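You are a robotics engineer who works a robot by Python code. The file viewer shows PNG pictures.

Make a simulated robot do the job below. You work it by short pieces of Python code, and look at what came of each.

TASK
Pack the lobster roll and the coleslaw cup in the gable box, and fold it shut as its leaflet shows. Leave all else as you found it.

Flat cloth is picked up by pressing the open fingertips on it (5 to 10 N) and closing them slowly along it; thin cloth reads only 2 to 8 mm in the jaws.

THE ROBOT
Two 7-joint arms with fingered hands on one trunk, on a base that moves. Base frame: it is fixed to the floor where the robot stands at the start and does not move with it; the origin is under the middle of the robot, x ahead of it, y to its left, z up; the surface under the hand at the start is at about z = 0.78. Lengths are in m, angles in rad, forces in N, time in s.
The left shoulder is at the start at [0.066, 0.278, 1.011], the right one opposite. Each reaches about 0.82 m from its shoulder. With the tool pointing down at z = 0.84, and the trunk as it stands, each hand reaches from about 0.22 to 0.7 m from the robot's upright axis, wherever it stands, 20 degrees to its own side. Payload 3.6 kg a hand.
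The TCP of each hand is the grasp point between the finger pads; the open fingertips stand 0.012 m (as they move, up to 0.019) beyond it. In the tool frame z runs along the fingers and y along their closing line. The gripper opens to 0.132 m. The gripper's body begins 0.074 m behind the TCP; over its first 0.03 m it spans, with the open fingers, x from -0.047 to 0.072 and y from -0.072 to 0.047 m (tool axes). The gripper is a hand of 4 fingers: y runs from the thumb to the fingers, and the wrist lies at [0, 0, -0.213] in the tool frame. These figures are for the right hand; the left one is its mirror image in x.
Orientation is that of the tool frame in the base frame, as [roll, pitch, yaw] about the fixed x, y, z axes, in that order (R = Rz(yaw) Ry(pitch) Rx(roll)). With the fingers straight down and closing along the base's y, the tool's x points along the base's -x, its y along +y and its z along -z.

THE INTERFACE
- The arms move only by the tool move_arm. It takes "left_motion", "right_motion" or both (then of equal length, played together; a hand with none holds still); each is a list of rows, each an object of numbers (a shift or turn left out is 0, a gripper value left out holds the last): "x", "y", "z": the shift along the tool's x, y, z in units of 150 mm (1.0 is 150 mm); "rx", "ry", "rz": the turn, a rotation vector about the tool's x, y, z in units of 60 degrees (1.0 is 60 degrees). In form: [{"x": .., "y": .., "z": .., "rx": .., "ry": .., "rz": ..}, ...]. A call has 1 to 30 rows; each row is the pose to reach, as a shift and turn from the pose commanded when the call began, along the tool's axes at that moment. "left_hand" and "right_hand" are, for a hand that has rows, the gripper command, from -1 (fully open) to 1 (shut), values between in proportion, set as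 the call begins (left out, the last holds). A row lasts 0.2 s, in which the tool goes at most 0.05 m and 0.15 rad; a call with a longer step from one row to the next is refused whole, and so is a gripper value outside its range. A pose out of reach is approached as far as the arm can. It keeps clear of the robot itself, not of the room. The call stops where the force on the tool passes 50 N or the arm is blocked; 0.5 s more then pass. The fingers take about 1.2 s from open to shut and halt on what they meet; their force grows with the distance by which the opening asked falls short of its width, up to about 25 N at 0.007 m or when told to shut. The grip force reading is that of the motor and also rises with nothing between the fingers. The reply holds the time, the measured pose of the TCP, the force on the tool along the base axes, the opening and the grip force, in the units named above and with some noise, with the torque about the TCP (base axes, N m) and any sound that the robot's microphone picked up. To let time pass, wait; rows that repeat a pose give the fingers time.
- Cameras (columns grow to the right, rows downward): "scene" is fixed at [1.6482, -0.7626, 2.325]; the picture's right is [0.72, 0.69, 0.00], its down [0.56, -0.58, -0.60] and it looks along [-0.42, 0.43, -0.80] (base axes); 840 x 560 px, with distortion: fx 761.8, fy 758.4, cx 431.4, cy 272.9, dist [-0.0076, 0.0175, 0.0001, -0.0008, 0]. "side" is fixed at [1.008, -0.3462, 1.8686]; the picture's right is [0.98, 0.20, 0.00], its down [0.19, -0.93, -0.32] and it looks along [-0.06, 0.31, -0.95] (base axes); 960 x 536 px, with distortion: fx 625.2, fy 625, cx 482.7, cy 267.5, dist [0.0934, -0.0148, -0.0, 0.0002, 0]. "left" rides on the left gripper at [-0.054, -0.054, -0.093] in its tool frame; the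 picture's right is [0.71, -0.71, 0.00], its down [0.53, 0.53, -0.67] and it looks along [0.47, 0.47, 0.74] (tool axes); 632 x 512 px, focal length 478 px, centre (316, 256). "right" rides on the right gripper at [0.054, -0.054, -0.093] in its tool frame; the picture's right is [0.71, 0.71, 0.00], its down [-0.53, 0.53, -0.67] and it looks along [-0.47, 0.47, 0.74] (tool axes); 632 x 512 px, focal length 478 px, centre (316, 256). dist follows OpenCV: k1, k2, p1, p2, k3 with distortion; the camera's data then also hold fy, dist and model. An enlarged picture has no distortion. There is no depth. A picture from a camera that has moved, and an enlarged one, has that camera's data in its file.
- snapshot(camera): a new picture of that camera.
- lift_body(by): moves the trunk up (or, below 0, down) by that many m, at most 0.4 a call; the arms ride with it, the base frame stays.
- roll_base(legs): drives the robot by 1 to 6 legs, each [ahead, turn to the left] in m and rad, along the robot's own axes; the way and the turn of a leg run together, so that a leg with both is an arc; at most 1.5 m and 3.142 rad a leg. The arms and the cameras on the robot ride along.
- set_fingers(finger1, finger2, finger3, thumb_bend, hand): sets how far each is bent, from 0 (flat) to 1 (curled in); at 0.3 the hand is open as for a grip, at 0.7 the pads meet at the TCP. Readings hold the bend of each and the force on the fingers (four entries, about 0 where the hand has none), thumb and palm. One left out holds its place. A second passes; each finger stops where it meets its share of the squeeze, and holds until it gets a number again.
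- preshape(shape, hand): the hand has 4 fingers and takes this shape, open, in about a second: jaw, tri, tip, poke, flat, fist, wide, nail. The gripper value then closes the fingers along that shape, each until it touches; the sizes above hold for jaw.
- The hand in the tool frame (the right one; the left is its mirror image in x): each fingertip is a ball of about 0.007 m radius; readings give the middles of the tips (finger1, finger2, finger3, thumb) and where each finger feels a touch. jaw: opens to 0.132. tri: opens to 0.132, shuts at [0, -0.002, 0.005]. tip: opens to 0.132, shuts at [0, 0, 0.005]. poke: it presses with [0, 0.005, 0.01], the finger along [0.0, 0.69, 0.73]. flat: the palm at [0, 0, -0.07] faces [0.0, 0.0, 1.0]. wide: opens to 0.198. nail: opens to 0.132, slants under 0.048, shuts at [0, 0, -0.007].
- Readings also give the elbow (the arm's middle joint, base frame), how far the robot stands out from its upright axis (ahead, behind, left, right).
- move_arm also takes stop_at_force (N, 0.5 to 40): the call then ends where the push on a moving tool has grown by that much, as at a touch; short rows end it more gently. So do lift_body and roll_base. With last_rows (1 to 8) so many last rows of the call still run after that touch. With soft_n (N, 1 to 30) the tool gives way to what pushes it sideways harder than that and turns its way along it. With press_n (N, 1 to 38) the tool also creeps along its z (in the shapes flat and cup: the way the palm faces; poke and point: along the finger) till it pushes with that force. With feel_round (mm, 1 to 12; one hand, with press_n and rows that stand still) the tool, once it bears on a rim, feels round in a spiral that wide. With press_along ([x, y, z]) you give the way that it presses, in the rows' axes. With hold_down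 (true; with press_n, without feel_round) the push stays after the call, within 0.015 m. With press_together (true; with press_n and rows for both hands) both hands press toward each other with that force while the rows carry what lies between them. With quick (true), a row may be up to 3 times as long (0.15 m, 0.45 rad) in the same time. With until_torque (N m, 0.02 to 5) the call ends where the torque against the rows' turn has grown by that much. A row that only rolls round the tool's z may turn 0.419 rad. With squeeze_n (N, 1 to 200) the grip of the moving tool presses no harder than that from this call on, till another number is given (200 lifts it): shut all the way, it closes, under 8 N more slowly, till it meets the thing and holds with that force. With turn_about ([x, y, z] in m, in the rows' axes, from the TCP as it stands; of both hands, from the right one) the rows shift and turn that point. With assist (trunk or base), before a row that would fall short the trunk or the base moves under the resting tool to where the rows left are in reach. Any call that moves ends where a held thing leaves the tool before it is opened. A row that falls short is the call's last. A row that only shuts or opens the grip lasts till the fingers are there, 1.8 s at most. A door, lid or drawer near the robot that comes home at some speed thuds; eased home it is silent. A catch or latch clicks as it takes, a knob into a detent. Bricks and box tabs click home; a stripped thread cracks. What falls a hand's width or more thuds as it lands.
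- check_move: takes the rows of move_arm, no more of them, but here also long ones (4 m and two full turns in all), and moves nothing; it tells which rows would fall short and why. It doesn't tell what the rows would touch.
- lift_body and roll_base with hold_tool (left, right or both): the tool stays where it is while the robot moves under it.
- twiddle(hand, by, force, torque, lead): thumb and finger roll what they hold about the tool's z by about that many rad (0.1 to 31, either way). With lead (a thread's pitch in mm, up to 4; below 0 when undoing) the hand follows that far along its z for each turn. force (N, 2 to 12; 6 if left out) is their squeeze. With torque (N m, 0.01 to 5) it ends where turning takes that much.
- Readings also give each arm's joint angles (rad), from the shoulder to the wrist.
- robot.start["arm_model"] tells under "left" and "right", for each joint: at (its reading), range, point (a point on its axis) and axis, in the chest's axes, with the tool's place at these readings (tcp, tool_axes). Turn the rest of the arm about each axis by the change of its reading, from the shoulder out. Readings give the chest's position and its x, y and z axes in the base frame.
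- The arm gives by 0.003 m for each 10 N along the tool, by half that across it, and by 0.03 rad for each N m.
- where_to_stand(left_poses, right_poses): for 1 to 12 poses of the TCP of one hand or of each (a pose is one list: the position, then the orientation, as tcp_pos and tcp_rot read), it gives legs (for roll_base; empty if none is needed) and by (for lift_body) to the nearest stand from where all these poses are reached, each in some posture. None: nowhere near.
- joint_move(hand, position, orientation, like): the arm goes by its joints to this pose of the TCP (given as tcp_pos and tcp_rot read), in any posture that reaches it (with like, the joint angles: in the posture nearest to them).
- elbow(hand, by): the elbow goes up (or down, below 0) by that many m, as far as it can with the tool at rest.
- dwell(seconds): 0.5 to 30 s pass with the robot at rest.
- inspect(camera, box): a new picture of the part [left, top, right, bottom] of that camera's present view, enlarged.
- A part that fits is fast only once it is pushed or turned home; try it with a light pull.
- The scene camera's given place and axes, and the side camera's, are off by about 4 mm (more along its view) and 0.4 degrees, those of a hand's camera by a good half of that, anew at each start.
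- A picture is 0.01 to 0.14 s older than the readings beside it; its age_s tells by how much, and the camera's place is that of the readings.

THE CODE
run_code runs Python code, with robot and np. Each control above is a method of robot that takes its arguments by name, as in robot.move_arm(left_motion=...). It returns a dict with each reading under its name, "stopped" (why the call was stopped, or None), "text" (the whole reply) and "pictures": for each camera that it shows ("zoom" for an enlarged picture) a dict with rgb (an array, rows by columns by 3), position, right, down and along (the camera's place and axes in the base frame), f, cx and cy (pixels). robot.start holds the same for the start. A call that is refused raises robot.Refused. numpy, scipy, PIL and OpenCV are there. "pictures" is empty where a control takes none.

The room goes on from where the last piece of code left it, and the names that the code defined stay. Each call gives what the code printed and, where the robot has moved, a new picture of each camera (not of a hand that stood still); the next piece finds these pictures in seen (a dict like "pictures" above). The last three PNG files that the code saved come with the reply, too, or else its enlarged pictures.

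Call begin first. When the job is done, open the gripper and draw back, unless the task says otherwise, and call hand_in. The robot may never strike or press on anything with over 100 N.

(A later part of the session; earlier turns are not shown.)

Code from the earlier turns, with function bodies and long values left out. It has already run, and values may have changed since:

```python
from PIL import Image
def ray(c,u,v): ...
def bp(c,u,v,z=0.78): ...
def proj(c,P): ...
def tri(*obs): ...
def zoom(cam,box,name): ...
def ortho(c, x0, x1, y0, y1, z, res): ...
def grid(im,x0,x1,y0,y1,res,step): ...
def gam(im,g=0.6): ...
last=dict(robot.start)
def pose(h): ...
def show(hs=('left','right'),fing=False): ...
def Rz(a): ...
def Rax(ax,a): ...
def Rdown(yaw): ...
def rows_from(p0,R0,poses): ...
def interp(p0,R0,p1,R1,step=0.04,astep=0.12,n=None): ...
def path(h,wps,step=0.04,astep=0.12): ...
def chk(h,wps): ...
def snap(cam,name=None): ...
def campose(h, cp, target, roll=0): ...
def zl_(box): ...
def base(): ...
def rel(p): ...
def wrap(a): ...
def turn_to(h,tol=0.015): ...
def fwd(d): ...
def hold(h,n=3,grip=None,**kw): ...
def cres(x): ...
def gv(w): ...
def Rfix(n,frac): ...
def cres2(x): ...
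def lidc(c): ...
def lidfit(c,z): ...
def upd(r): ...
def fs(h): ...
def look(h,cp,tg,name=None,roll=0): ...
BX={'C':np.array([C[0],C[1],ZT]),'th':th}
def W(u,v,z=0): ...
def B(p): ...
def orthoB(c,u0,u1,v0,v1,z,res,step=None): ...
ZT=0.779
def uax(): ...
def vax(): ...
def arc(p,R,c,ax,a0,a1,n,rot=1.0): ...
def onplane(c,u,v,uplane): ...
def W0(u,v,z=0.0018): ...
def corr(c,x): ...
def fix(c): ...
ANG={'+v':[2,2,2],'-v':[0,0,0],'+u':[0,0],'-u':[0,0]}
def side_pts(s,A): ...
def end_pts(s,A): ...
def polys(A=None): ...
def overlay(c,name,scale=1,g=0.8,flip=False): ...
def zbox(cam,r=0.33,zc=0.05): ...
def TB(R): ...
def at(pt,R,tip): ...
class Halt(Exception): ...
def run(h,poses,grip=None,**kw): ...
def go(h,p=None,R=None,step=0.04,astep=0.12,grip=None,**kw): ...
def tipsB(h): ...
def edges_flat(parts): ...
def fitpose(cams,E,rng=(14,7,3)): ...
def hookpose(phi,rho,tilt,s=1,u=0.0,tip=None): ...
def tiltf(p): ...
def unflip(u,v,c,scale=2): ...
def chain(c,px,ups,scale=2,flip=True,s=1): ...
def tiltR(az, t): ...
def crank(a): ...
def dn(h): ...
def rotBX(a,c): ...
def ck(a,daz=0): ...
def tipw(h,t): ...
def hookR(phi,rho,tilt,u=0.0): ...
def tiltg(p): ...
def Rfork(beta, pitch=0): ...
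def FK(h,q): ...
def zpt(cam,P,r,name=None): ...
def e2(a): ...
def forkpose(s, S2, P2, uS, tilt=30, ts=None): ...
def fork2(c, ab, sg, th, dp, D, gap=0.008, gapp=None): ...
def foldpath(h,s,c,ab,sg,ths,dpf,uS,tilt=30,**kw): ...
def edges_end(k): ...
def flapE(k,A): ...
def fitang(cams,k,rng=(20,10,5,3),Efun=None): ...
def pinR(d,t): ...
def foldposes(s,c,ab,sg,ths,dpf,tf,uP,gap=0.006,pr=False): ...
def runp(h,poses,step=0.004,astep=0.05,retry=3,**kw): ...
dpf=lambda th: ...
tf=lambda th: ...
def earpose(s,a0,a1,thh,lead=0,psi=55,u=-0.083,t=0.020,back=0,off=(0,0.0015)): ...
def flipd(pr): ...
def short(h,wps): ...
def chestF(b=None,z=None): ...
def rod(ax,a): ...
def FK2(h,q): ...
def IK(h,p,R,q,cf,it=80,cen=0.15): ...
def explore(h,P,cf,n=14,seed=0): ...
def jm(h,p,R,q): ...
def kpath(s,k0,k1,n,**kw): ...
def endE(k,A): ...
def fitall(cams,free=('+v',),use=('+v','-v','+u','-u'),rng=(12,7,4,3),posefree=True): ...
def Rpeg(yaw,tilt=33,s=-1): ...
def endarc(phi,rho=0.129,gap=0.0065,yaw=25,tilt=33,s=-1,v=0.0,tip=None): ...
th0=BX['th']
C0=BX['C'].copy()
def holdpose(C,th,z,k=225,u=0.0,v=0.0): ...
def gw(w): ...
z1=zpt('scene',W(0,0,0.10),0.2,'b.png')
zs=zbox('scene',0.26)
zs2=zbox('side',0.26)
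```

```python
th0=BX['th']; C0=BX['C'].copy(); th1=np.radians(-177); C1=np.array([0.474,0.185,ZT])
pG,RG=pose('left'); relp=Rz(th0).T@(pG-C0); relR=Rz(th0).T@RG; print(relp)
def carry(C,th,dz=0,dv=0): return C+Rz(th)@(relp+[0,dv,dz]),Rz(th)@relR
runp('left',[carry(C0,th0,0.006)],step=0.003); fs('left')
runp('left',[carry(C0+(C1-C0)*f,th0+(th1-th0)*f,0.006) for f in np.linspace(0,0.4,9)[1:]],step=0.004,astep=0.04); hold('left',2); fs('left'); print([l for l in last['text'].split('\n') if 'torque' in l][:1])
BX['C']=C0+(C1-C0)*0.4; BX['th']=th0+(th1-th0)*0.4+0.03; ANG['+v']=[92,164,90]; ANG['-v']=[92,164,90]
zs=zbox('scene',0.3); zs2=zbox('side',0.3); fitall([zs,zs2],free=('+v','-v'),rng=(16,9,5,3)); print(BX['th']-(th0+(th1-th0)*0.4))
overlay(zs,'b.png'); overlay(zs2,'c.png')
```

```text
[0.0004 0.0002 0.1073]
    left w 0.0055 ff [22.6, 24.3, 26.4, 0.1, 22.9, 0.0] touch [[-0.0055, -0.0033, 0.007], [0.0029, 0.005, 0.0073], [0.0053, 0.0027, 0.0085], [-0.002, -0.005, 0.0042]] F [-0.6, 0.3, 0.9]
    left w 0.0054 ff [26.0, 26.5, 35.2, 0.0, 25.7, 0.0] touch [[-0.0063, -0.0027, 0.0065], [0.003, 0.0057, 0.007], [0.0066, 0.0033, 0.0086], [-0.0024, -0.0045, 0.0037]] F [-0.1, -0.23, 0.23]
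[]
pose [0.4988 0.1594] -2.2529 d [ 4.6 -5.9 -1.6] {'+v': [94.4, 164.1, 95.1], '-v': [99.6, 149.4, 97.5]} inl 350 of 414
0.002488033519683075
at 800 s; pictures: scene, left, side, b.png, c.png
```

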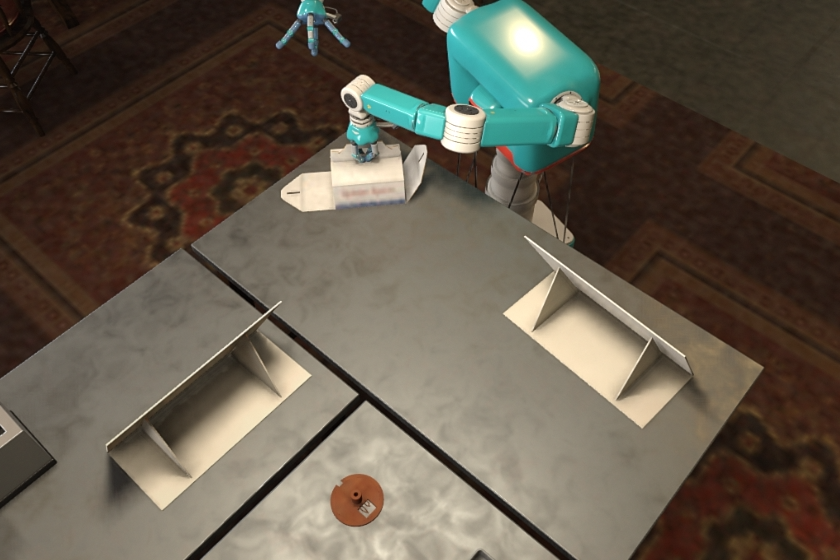

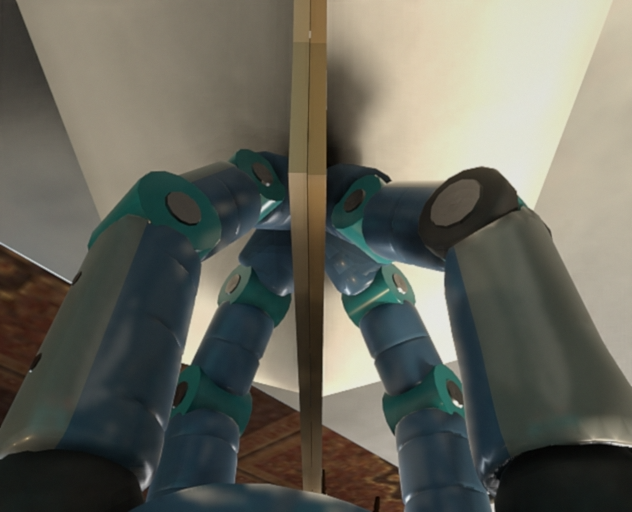

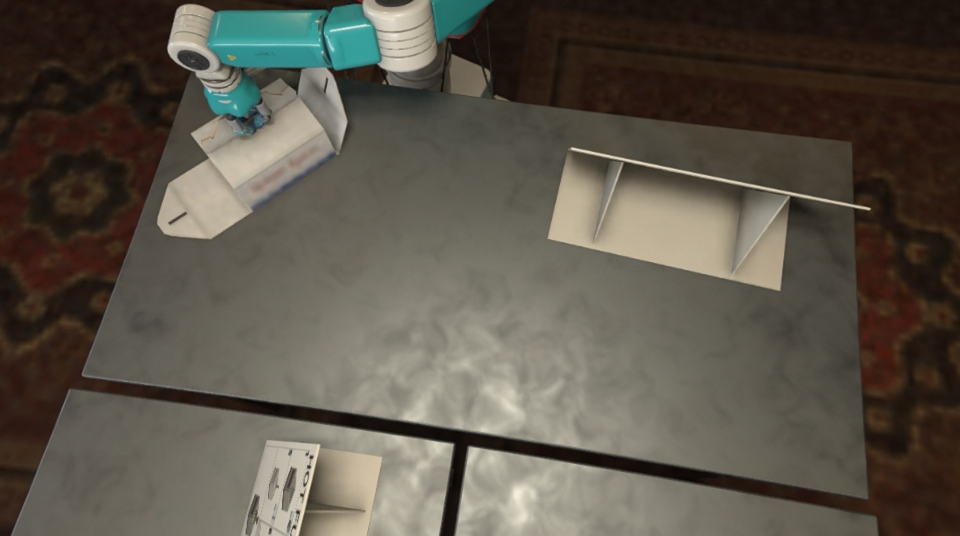

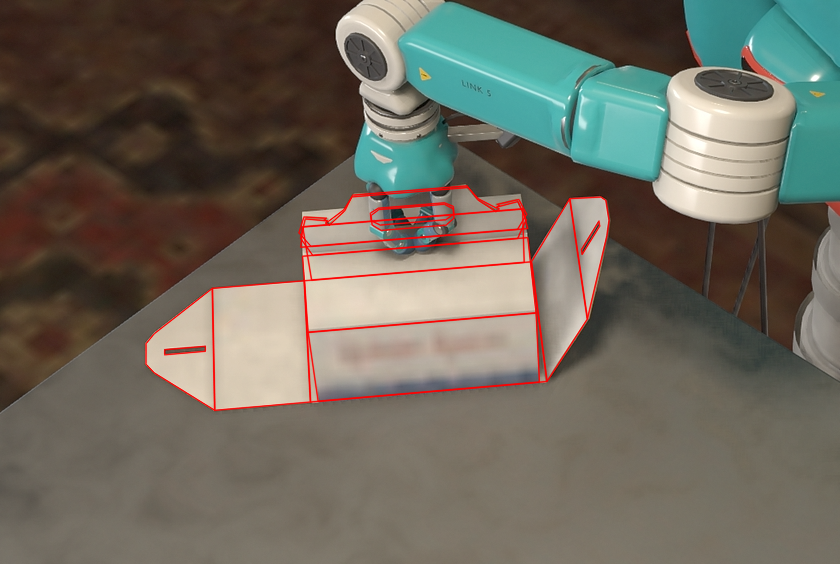

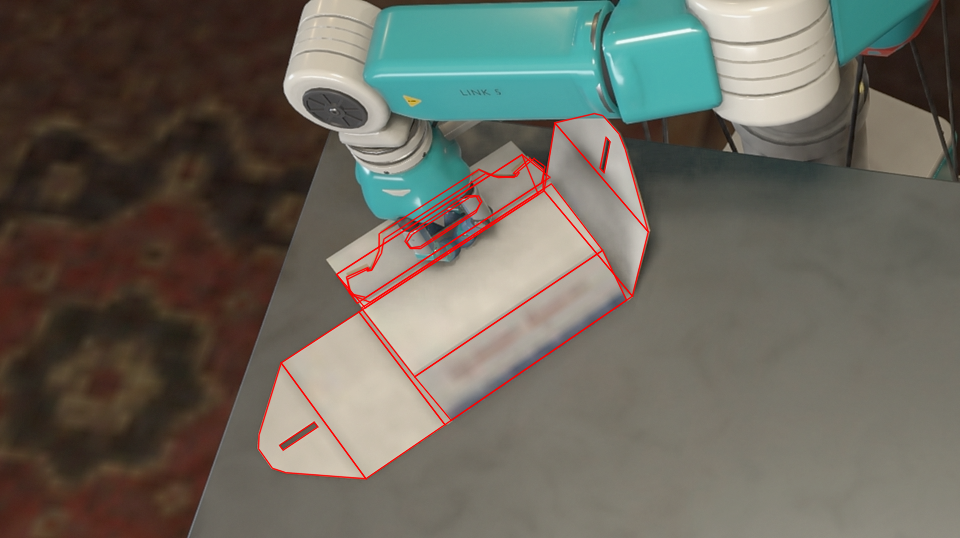

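```python
runp('left',[carry(C0+(C1-C0)*f,th0+(th1-th0)*f,0.006) for f in np.linspace(0.4,1,13)[1:]],step=0.004,astep=0.04); hold('left',2); fs('left')
def closedANG(zr,dv=0.0):
    out={}
    for k,s in (('+v',1),('-v',-1)):
        c=np.array([0.001+s*dv-0.072,zr-0.001]); r=np.linalg.norm(c); ph=np.arctan2(c[1],c[0])
        a0=ph-np.arccos((0.079**2+r*r-0.0715**2)/(2*0.079*r)); k_=0.079*np.array([np.cos(a0),np.sin(a0)]); d=c-k_
        out[k]=[float(np.degrees(a0)),float(np.degrees(np.arctan2(d[1],d[0]))%360),90.0]
    return out
BX['C']=C1+[0,-0.005,0]; BX['th']=th1; ANG.update(closedANG(0.099,-0.005))
zs=zbox('scene',0.3); zs2=zbox('side',0.3); fitall([zs,zs2],free=(),use=('+u','-u'),rng=(16,9,5,3)); print(BX['th']-th1,B(pose('left')[0]))
ANG.update(closedANG(0.099,B(pose('left')[0])[1]))
overlay(zs,'b.png'); overlay(zs2,'c.png'); print(W(0.24,0)); show(fing=True)
```

```text
left w 0.0055 ff [28.3, 27.5, 34.8, 0.1, 26.7, 0.0] touch [[-0.0064, -0.003, 0.0066], [0.003, 0.0063, 0.0065], [0.006, 0.0035, 0.0091], [-0.0028, -0.005, 0.0036]] F [0.65, -1.12, 0.28]
pose [0.473  0.1763] -3.0776 d [-1.  -3.7  0.7] {} inl 173 of 196
0.01159373198955782 [-0.0012 -0.0087  0.1119]
[0.2335 0.161  0.779 ]
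t 805.4 stopped None base [0.6408, 0.6335, -1.826] chest [0.6372, 0.6159, 1.0169]
  left p [0.4737, 0.1851, 0.8909] rot [3.13, 0.004, -2.3] F [1.3, -0.5, 0.0] w 0.0055 gf 25.0 elb [0.7591, 0.2329, 1.108]
    bend [0.7, 0.69, 0.7, 0.68] ff [28.3, 27.5, 34.8, 0.1, 26.7, 0.0] tips [[-0.008, 0.0006, 0.0048], [0.0001, 0.0082, 0.0042], [0.0079, 0.0008, 0.0045], [-0.0004, -0.0069, 0.0044]] q [1.939, 0.302, -1.436, 1.162, 1.881, -1.51, -0.808]
  right p [0.2035, 0.2539, 1.0401] rot [2.151, 0.003, 0.804] F [0.2, 0.4, -0.3] w 0.0321 gf 0.1 elb [0.0646, 0.6683, 1.139]
    bend [0.09, 0.6, 0.1, 0.6] ff [0.1, 0.0, 0.0, 0.0, 0.0, 0.1] tips [[0.0917, -0.0008, -0.0059], [-0.0002, 0.0229, 0.0048], [-0.0901, -0.0004, -0.0042], [0.0008, -0.0236, 0.0055]] q [1.948, 1.824, -1.7, 1.85, 2.644, -0.881, -0.939]
at 805 s; pictures: scene, left, side, b.png, c.png
```

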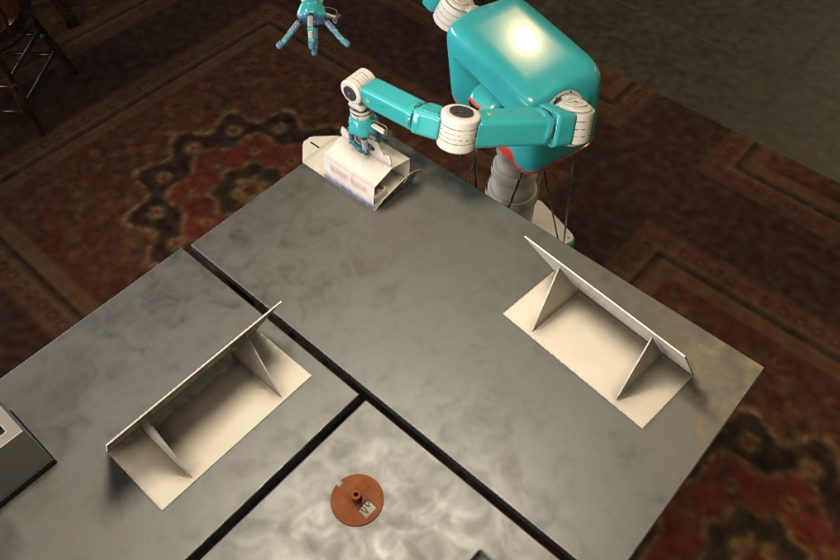

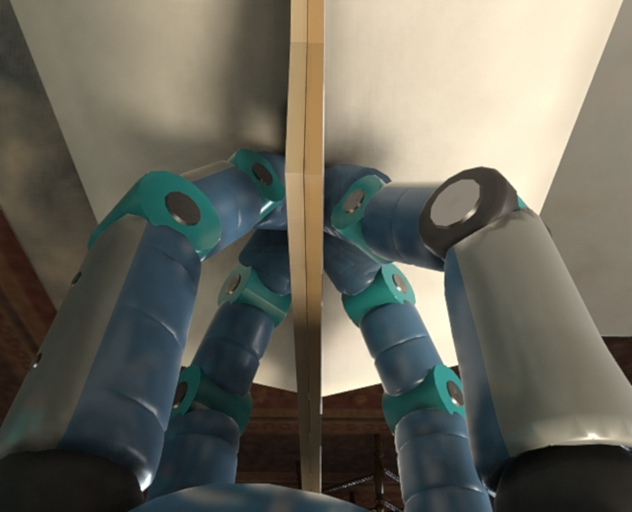

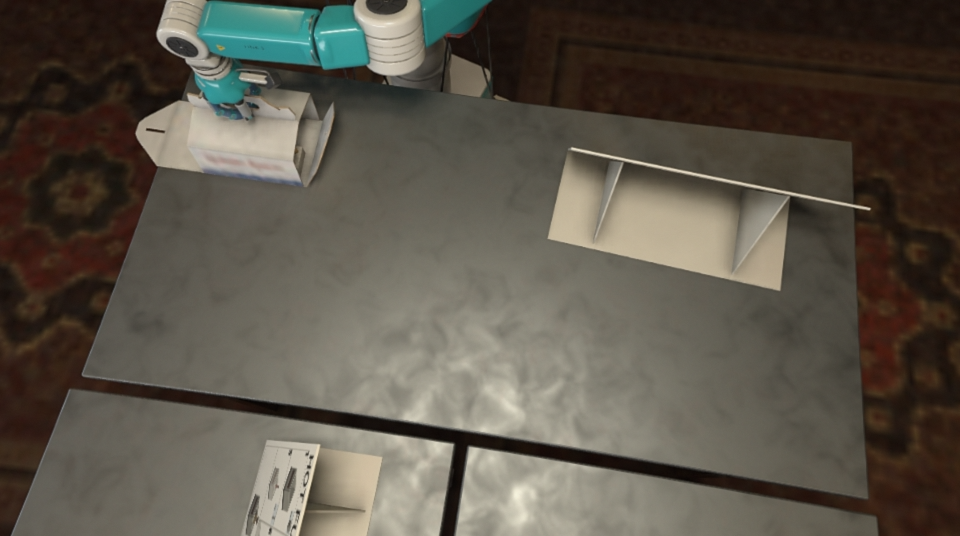

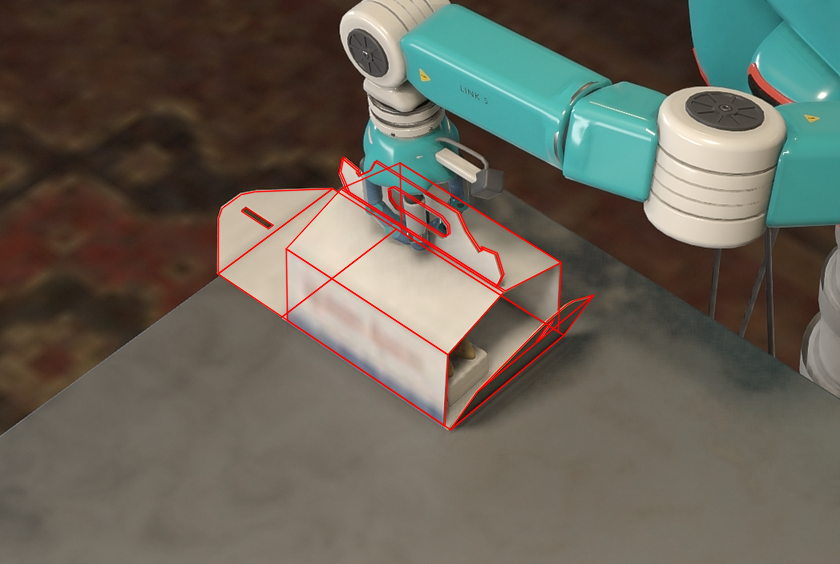

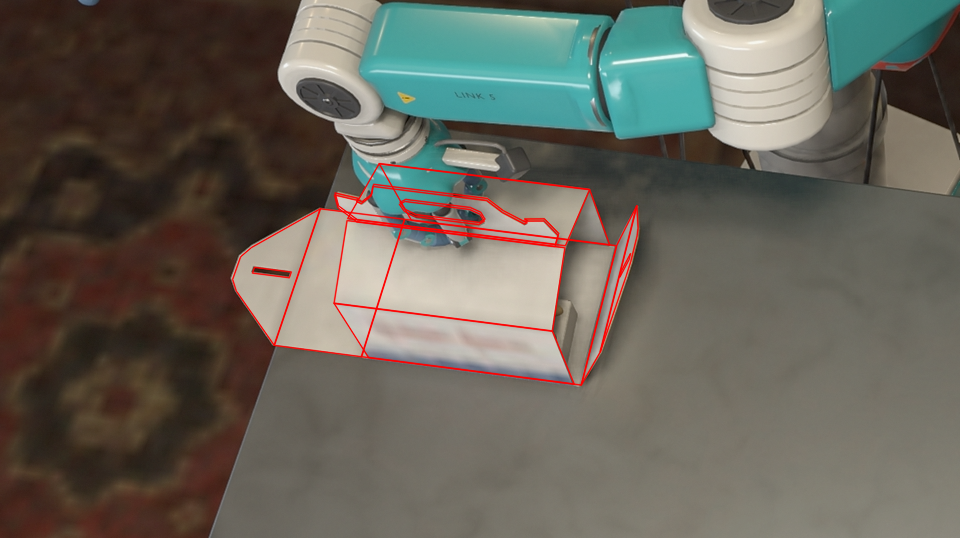

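```python
def holder(v=0.0,zr=0.080,u=-0.001,n=2):
    # TCP of the holding hand for ridge height zr
    for i in range(n):
        p=W(u,v,zr+0.0141); runp('left',[(p,Rz(BX['th'])@relR)],step=0.003)
    return B(pose('left')[0])
print(holder(0.0,0.082)); fs('left')
ANG.update(closedANG(0.082))
p0,R0=endarc(0,gap=0.013,yaw=-25,s=1,rho=0.127)
P=[(p0+uax()*0.04+[0,0.02,0.14],R0),(p0+uax()*0.035,R0),(p0,R0)]+[endarc(a,yaw=-25,s=1,rho=0.127) for a in (0,30,60,93)]
print(short('right',P)); explore('right',P,chestF(),8);
```

```text
[ 0.0004 -0.0021  0.0955]
    left w 0.0054 ff [26.6, 36.4, 48.7, 0.1, 27.3, 0.0] touch [[-0.0059, -0.0038, 0.0073], [0.0019, 0.0055, 0.008], [0.0054, 0.0024, 0.0107], [-0.0022, -0.0045, 0.0041]] F [-1.4, 0.2, 3.6]
every row is in reach
  q0 [ 1.5   1.35 -1.49  1.32 -0.34  1.16  1.65] q1 [ 1.57  1.23 -1.45  1.71 -0.54  0.73  2.02] margin 0.8 j 4 elb [ 0.22 -0.52  0.09] [ 0.25 -0.5   0.09]
  q0 [ 0.95  1.06 -0.39  1.3   2.1  -1.49 -1.1 ] q1 [ 0.96  0.85 -0.42  1.69  1.81 -1.26 -0.66] margin 0.52 j 6 elb [ 0.24 -0.51 -0.04] [ 0.27 -0.47 -0.07]
  q0 [ 2.05  1.2  -2.45  1.3  -2.84 -1.16 -1.92] q1 [ 2.2   1.05 -2.4   1.69 -2.67 -0.71 -1.92] margin 0.02 j 5 elb [ 0.23 -0.47  0.17] [ 0.24 -0.43  0.21]
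at 808 s; pictures: scene, left, side
```

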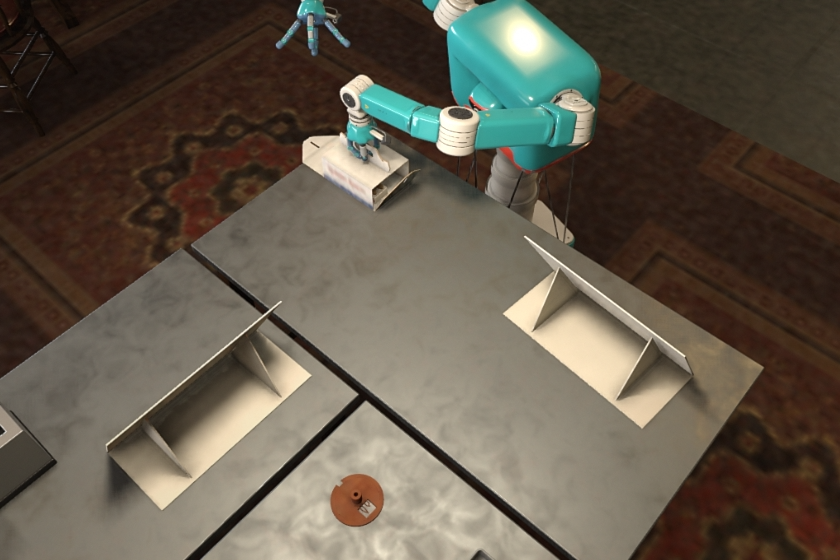

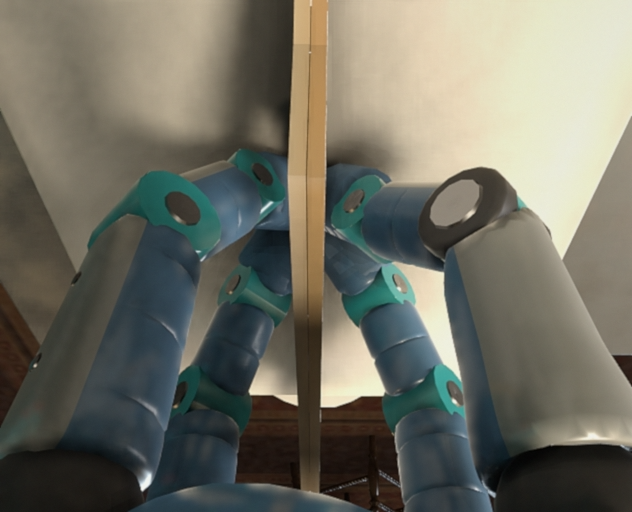

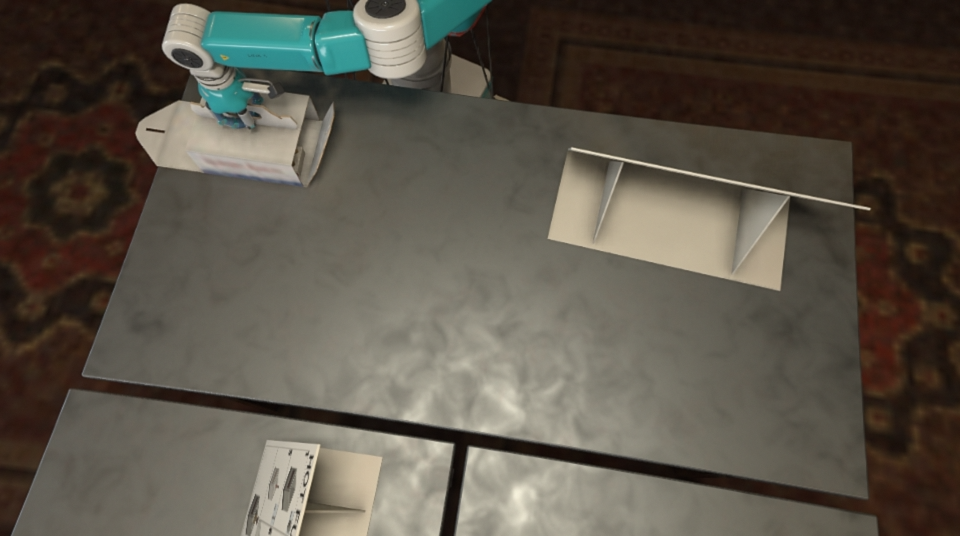

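```python
hold('left',3,grip=1.0,squeeze_n=14); fs('left'); print(holder(0.0,0.082,n=1))
go('right',*P[0]); go('right',*P[1],step=0.025); go('right',*P[2],step=0.01)
print(tipsB('right')); fs('right'); overlay(snap('right'),'a.png',1.5); show('right',True)
```

```text
left w 0.0053 ff [18.2, 25.2, 33.8, 0.0, 18.2, 0.0] touch [[-0.0063, -0.0028, 0.0056], [0.0021, 0.0056, 0.0064], [0.0068, 0.0025, 0.0096], [-0.0022, -0.005, 0.0042]] F [-1.1, 0.32, 3.03]
[-0.0023  0.0006  0.096 ]
[[ 0.1842 -0.0834  0.0131]
 [ 0.204   0.0089  0.0274]
 [ 0.2609  0.0814  0.013 ]
 [ 0.2259 -0.0025 -0.012 ]]
    right w 0.0321 ff [0.0, 0.0, 0.0, 0.1, 0.0, 0.0] touch None F [-0.3, 0.2, -0.8]
t 814.1 stopped None base [0.6408, 0.6335, -1.826] chest [0.6382, 0.6158, 1.016]
  right p [0.2548, 0.1606, 0.7898] rot [2.146, 0.003, 1.19] F [-0.3, 0.2, -0.8] w 0.0321 gf 0.2 elb [0.0804, 0.5101, 0.9718]
    bend [0.09, 0.6, 0.1, 0.6] ff [0.0, 0.0, 0.0, 0.1, 0.0, 0.0] tips [[0.0917, -0.0008, -0.0059], [-0.0002, 0.0229, 0.0048], [-0.0901, -0.0004, -0.0042], [0.0008, -0.0236, 0.0055]] q [1.058, 1.129, -1.08, 1.306, 2.48, -1.03, -1.47]
at 814 s; pictures: scene, right, side, a.png
```

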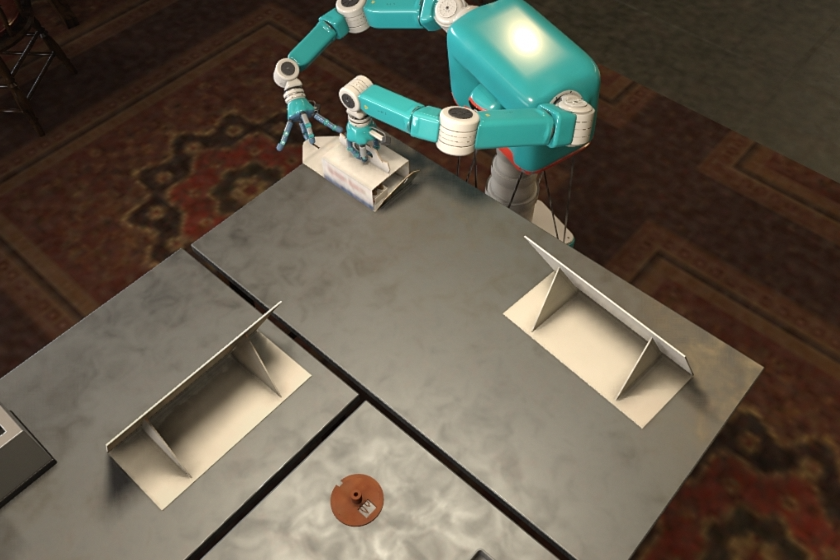

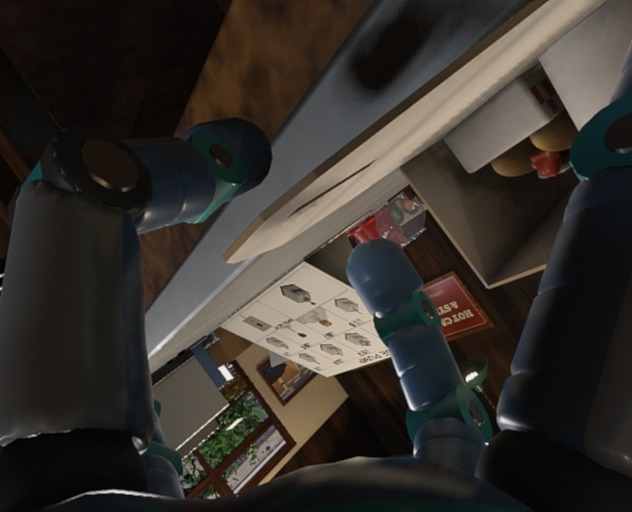

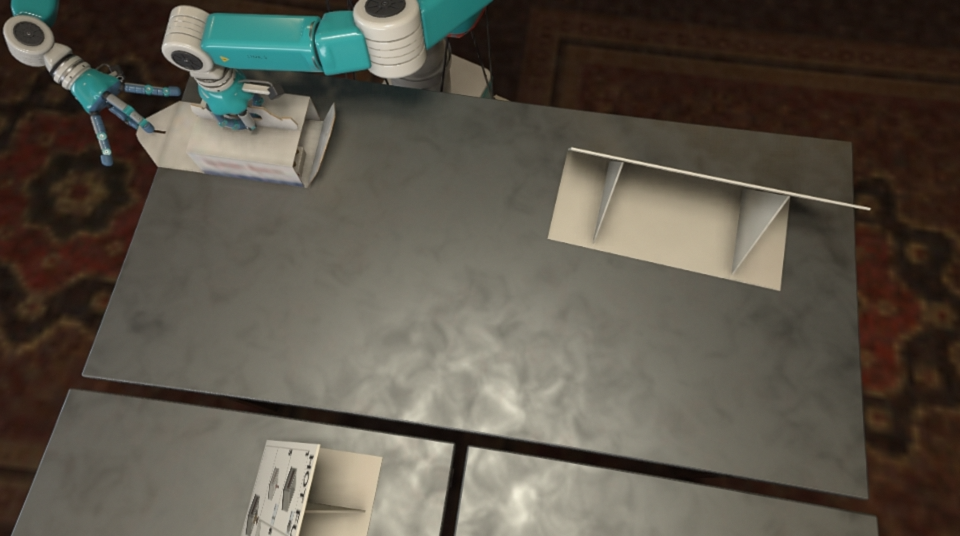

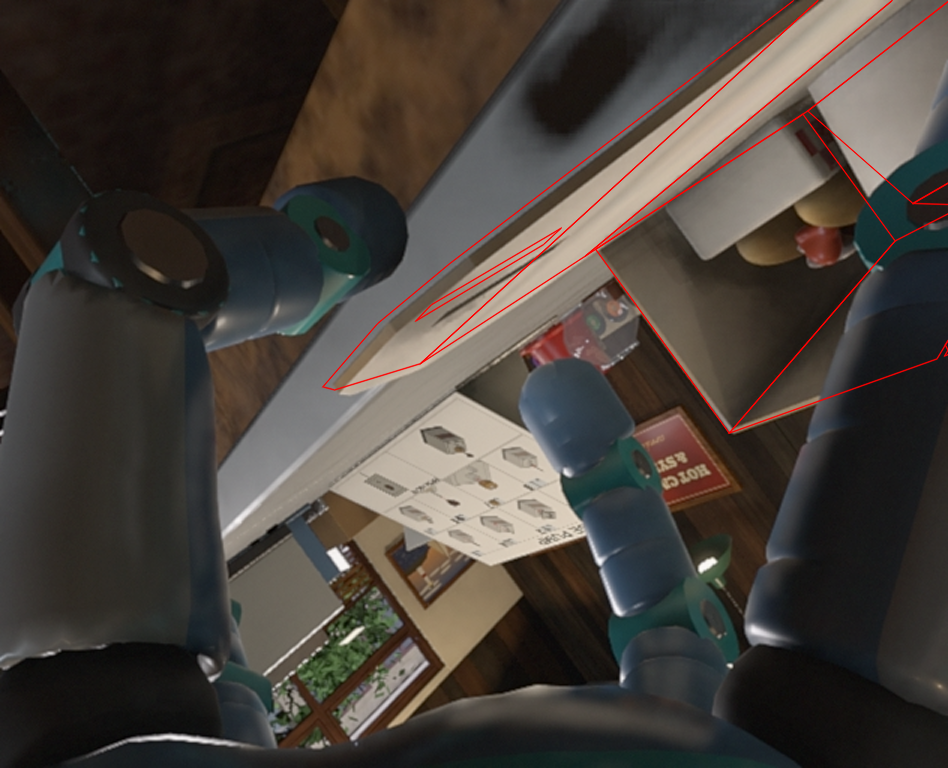

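```python
ka=dict(yaw=-25,s=1,rho=0.127)
print(short('right',[endarc(a,**ka) for a in (30,60,80,93)]))
runp('right',[endarc(a,**ka) for a in range(0,81,5)],step=0.006); fs('right')
runp('right',[endarc(a,**ka) for a in (85,89,92,94)],step=0.004); hold('right',8); fs('right'); print(tipsB('right'))
zs=zbox('scene',0.26); zs2=zbox('side',0.26); ANG['+u']=[92,94]; fitall([zs,zs2],free=('+u',))
overlay(zs,'a.png'); overlay(snap('right'),'b.png',1.5); overlay(snap('left'),'c.png',1.5)
```

```text
every row is in reach
    right w 0.0304 ff [0.0, 0.0, 0.0, 0.1, 0.4, 0.0] touch [None, None, None, [0.0031, -0.0199, 0.0104]] F [0.0, 0.6, -0.2]
    right w 0.0326 ff [0.1, 0.1, 0.0, 0.1, 1.8, 0.0] touch [None, None, None, [0.0042, -0.0243, 0.0119]] F [-0.18, -1.95, 0.7]
[[ 0.0558 -0.0833  0.1533]
 [ 0.0749  0.0093  0.1668]
 [ 0.1311  0.0822  0.1516]
 [ 0.0977 -0.0015  0.1275]]
pose [0.4751 0.1742] -3.0785 d [ 2.  -2.1 -0.1] {'+u': [93.1, 94.5]} inl 303 of 383
at 827 s; pictures: scene, right, side, a.png, b.png, c.png
```

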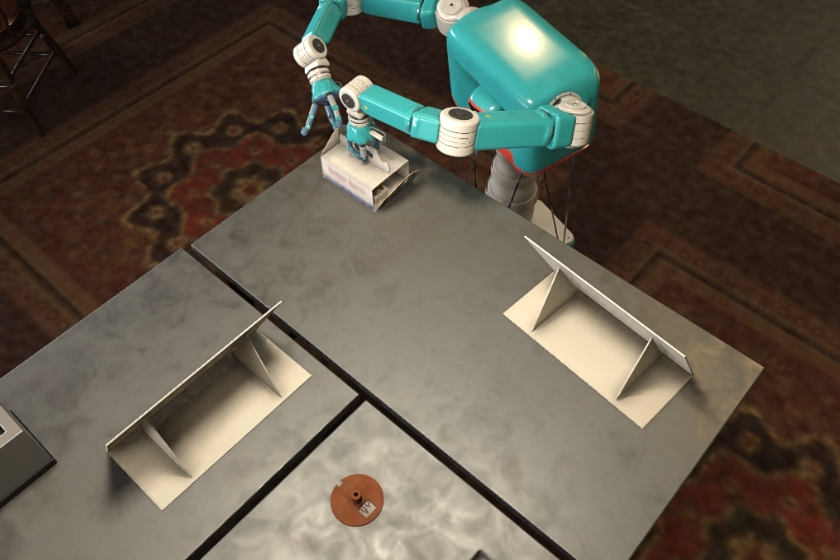

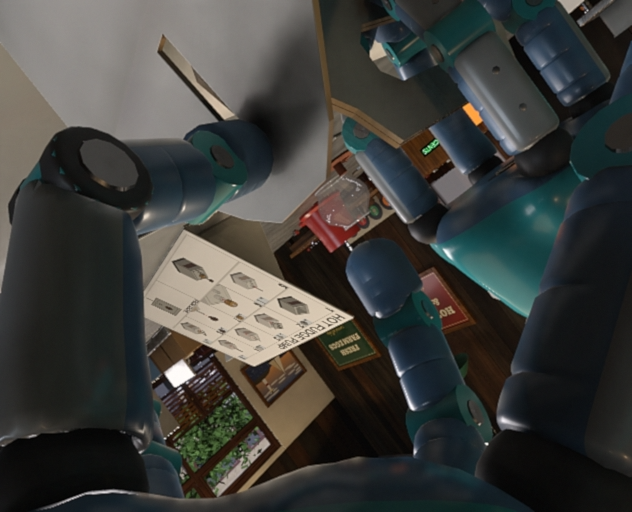

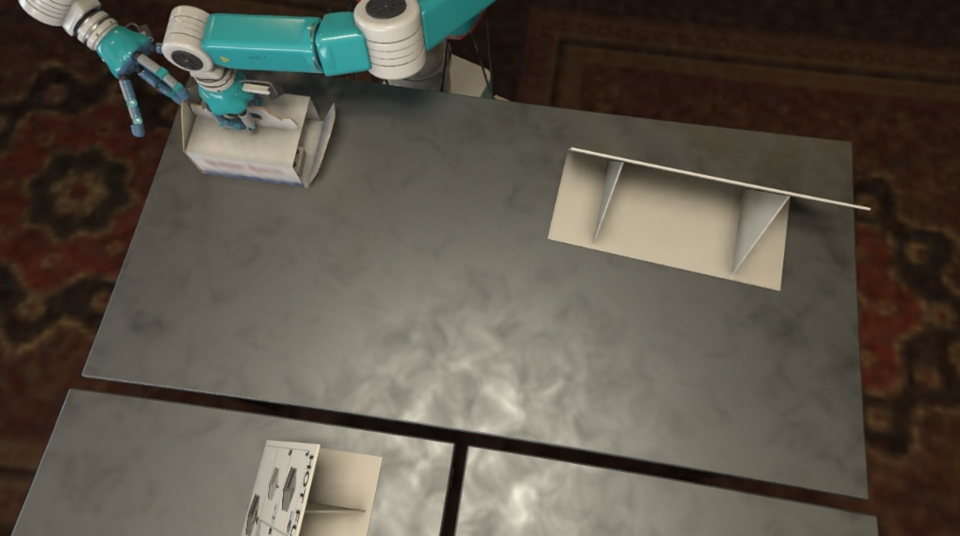

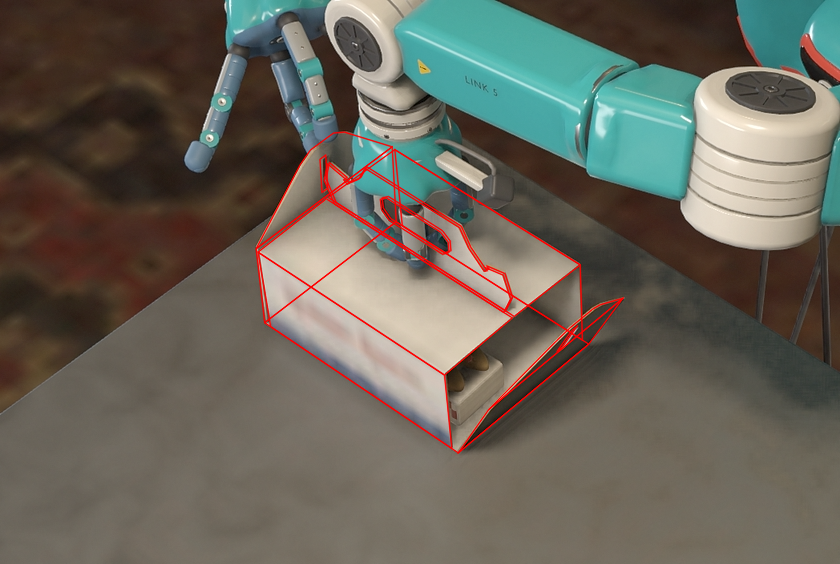

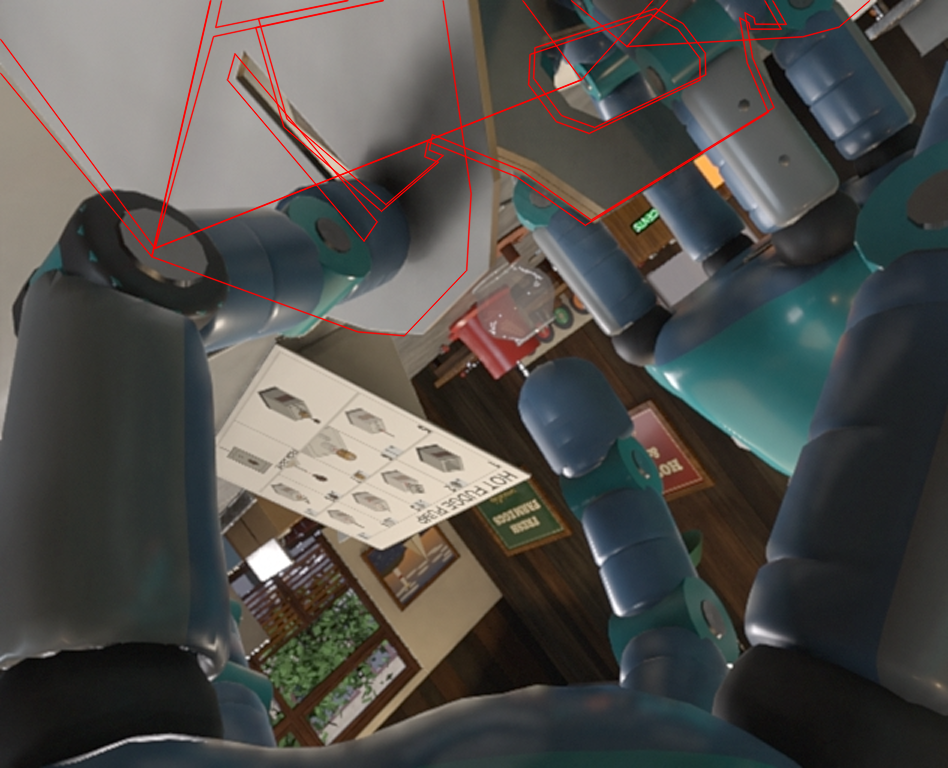

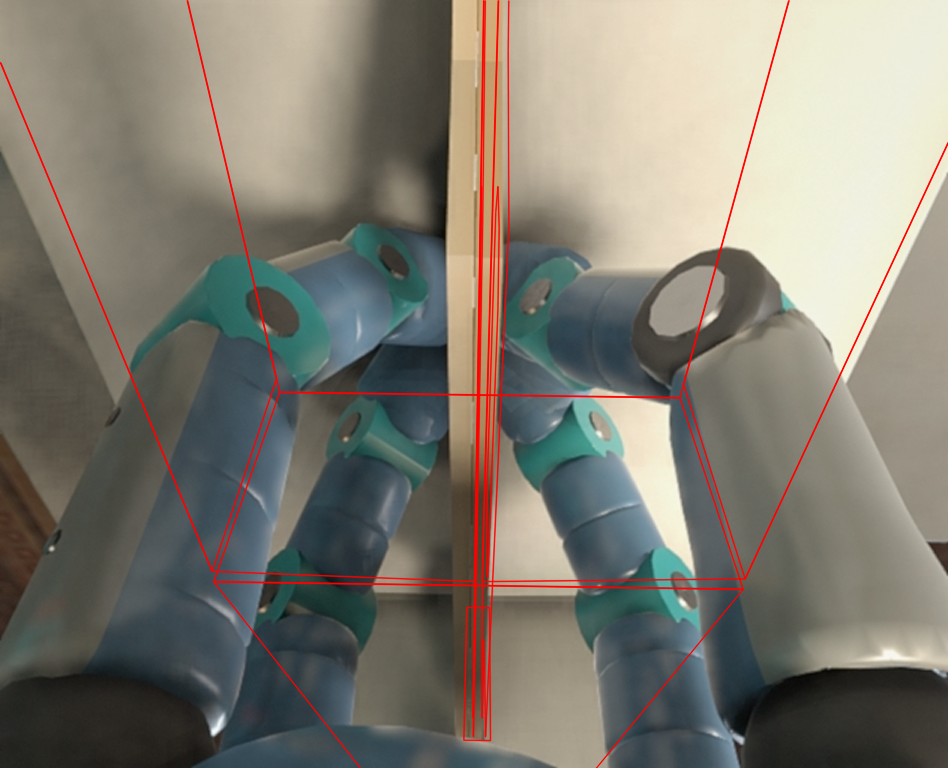

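```python
runp('right',[endarc(a,**ka) for a in range(90,59,-5)],step=0.006)
p,R=pose('right'); runp('right',[(p+uax()*0.03-[0,0,0.005],R),(p+uax()*0.06,R)],step=0.012)
upd(robot.preshape(shape='jaw',hand='right')); hold('right',5,grip=gv(0.03)); print(last['right_fingertips'])
RJ=0.0217
def Rpush(pitch,s=1):
    a=np.radians(pitch); up=np.array([0,0,1.]); f=-s*uax()
    z=f*np.cos(a)-up*np.sin(a); Up=f*np.sin(a)+up*np.cos(a); L=np.cross(Up,z)
    return np.stack([(L-Up)/np.sqrt(2),(L+Up)/np.sqrt(2),z],1)
UPT=np.array([-RJ/2,RJ/2,0.005])
def pushpose(ag,tg=0.040,gap=0.0062,pitch=None,s=1,v=0.0,ae=None):
    ae=min(ag,93.5) if ae is None else ae
    q=np.array([0.101,0.001])+0.081*e2(ae)+tg*e2(ag)+gap*e2(ag-90)
    R=Rpush(max(18,ag-90+12) if pitch is None else pitch,s)
    return at(W(s*q[0],v,q[1]),R,UPT),R
P=[pushpose(63,gap=0.05),pushpose(63),pushpose(93),pushpose(115),pushpose(135)]
print(short('right',P)); explore('right',P,chestF(),8); show('right',True)
```

```text
[[0.0206, -0.0002, 0.0048], [-0.0002, 0.0221, 0.0045], [-0.0216, 0.0006, 0.0052], [0.0003, -0.022, 0.0052]]
every row is in reach
  q0 [ 1.36  0.86 -1.39  0.67 -0.24  1.72  0.48] q1 [ 1.72  0.97 -1.47  1.43 -0.81  1.24  1.16] margin 0.28 j 6 elb [ 0.31 -0.43  0.01] [ 0.3  -0.43  0.11]
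t 836.0 stopped None base [0.6408, 0.6335, -1.826] chest [0.6363, 0.6142, 1.0074]
  right p [0.2538, 0.1562, 0.9084] rot [2.146, 0.002, 1.199] F [0.1, -0.7, -0.7] w 0.0301 gf 0.2 elb [0.0732, 0.5127, 1.0203]
    bend [0.61, 0.61, 0.61, 0.61] ff [0.1, 0.0, 0.1, 0.0, 0.0, 0.0] tips [[0.0206, -0.0002, 0.0048], [-0.0002, 0.0221, 0.0045], [-0.0216, 0.0006, 0.0052], [0.0003, -0.022, 0.0052]] q [1.264, 1.244, -1.04, 1.372, 2.496, -1.152, -1.253]
at 836 s; pictures: scene, right, side
```

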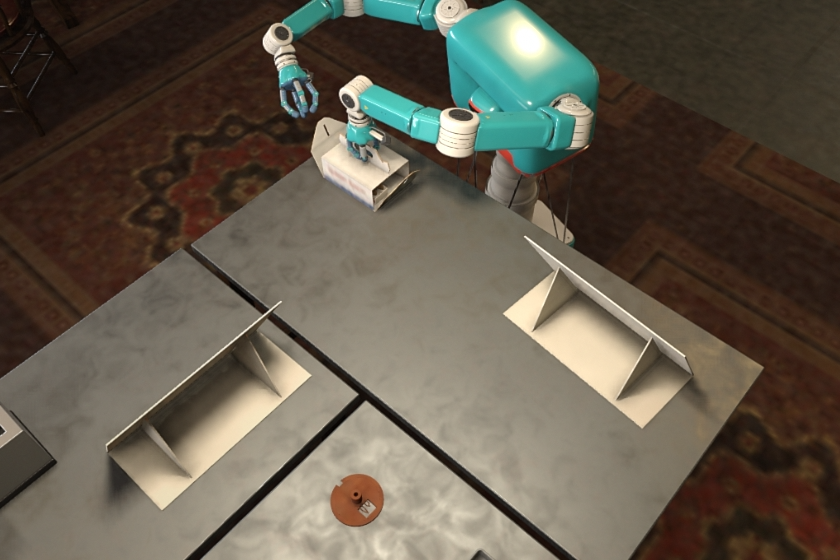

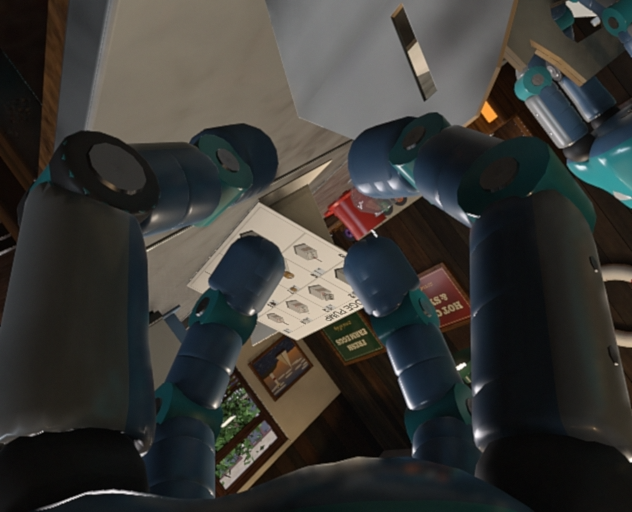

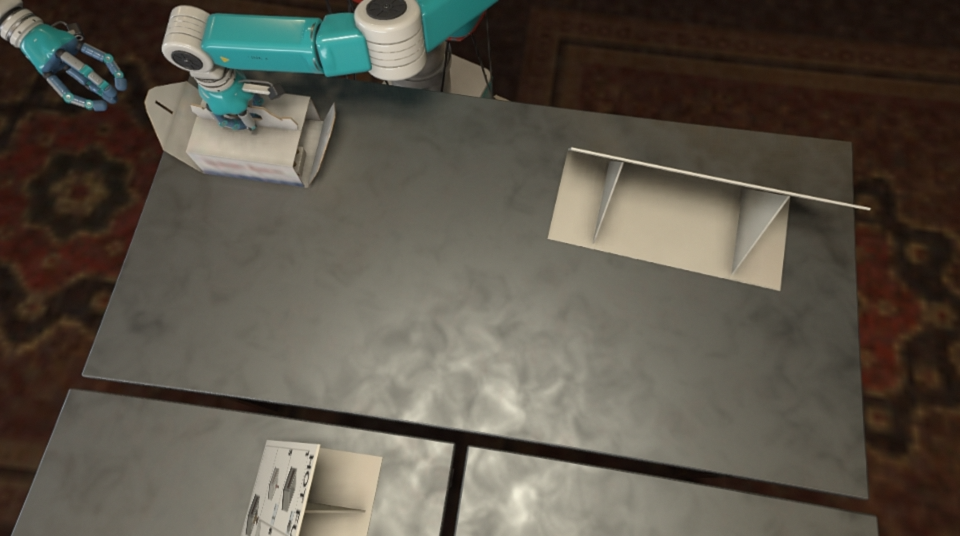

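```python
pl=B(pose('left')[0]); print(pl)
def nudge(h,du=0,dv=0,dz=0,n=3):
    p,R=pose(h); d=uax()*du+vax()*dv+np.array([0,0,dz]); rows=rows_from(p,R,[(p+d*min(1,(k+1)/2),R) for k in range(n)])
    return upd(robot.move_arm(**{h+'_motion':rows}))
nudge('left',dz=-0.002); print(B(pose('left')[0]))
go('right',*P[0],step=0.02); go('right',*pushpose(63,gap=0.010),step=0.008)
runp('right',[pushpose(a) for a in (63,70,77,84,88)],step=0.004); hold('right',2); fs('right'); print(tipsB('right'))
ANG['+u']=[87,90]; ANG.update(closedANG(0.080))
c=snap('right'); overlay(c,'a.png',1.5); z=zoom('right',[216,60,416,260],'b.png')
```

```text
[-0.0008 -0.0013  0.0965]
[-0.0022 -0.0018  0.0949]
    right w 0.0301 ff [0.0, 0.0, 0.2, 0.0, 0.0, 0.0] touch None F [-0.44, -0.06, 0.11]
[[ 0.1197 -0.0153  0.093 ]
 [ 0.1106 -0.0164  0.1221]
 [ 0.11    0.0139  0.1219]
 [ 0.1197  0.0145  0.0919]]
at 846 s; pictures: scene, right, side, a.png, b.png
```

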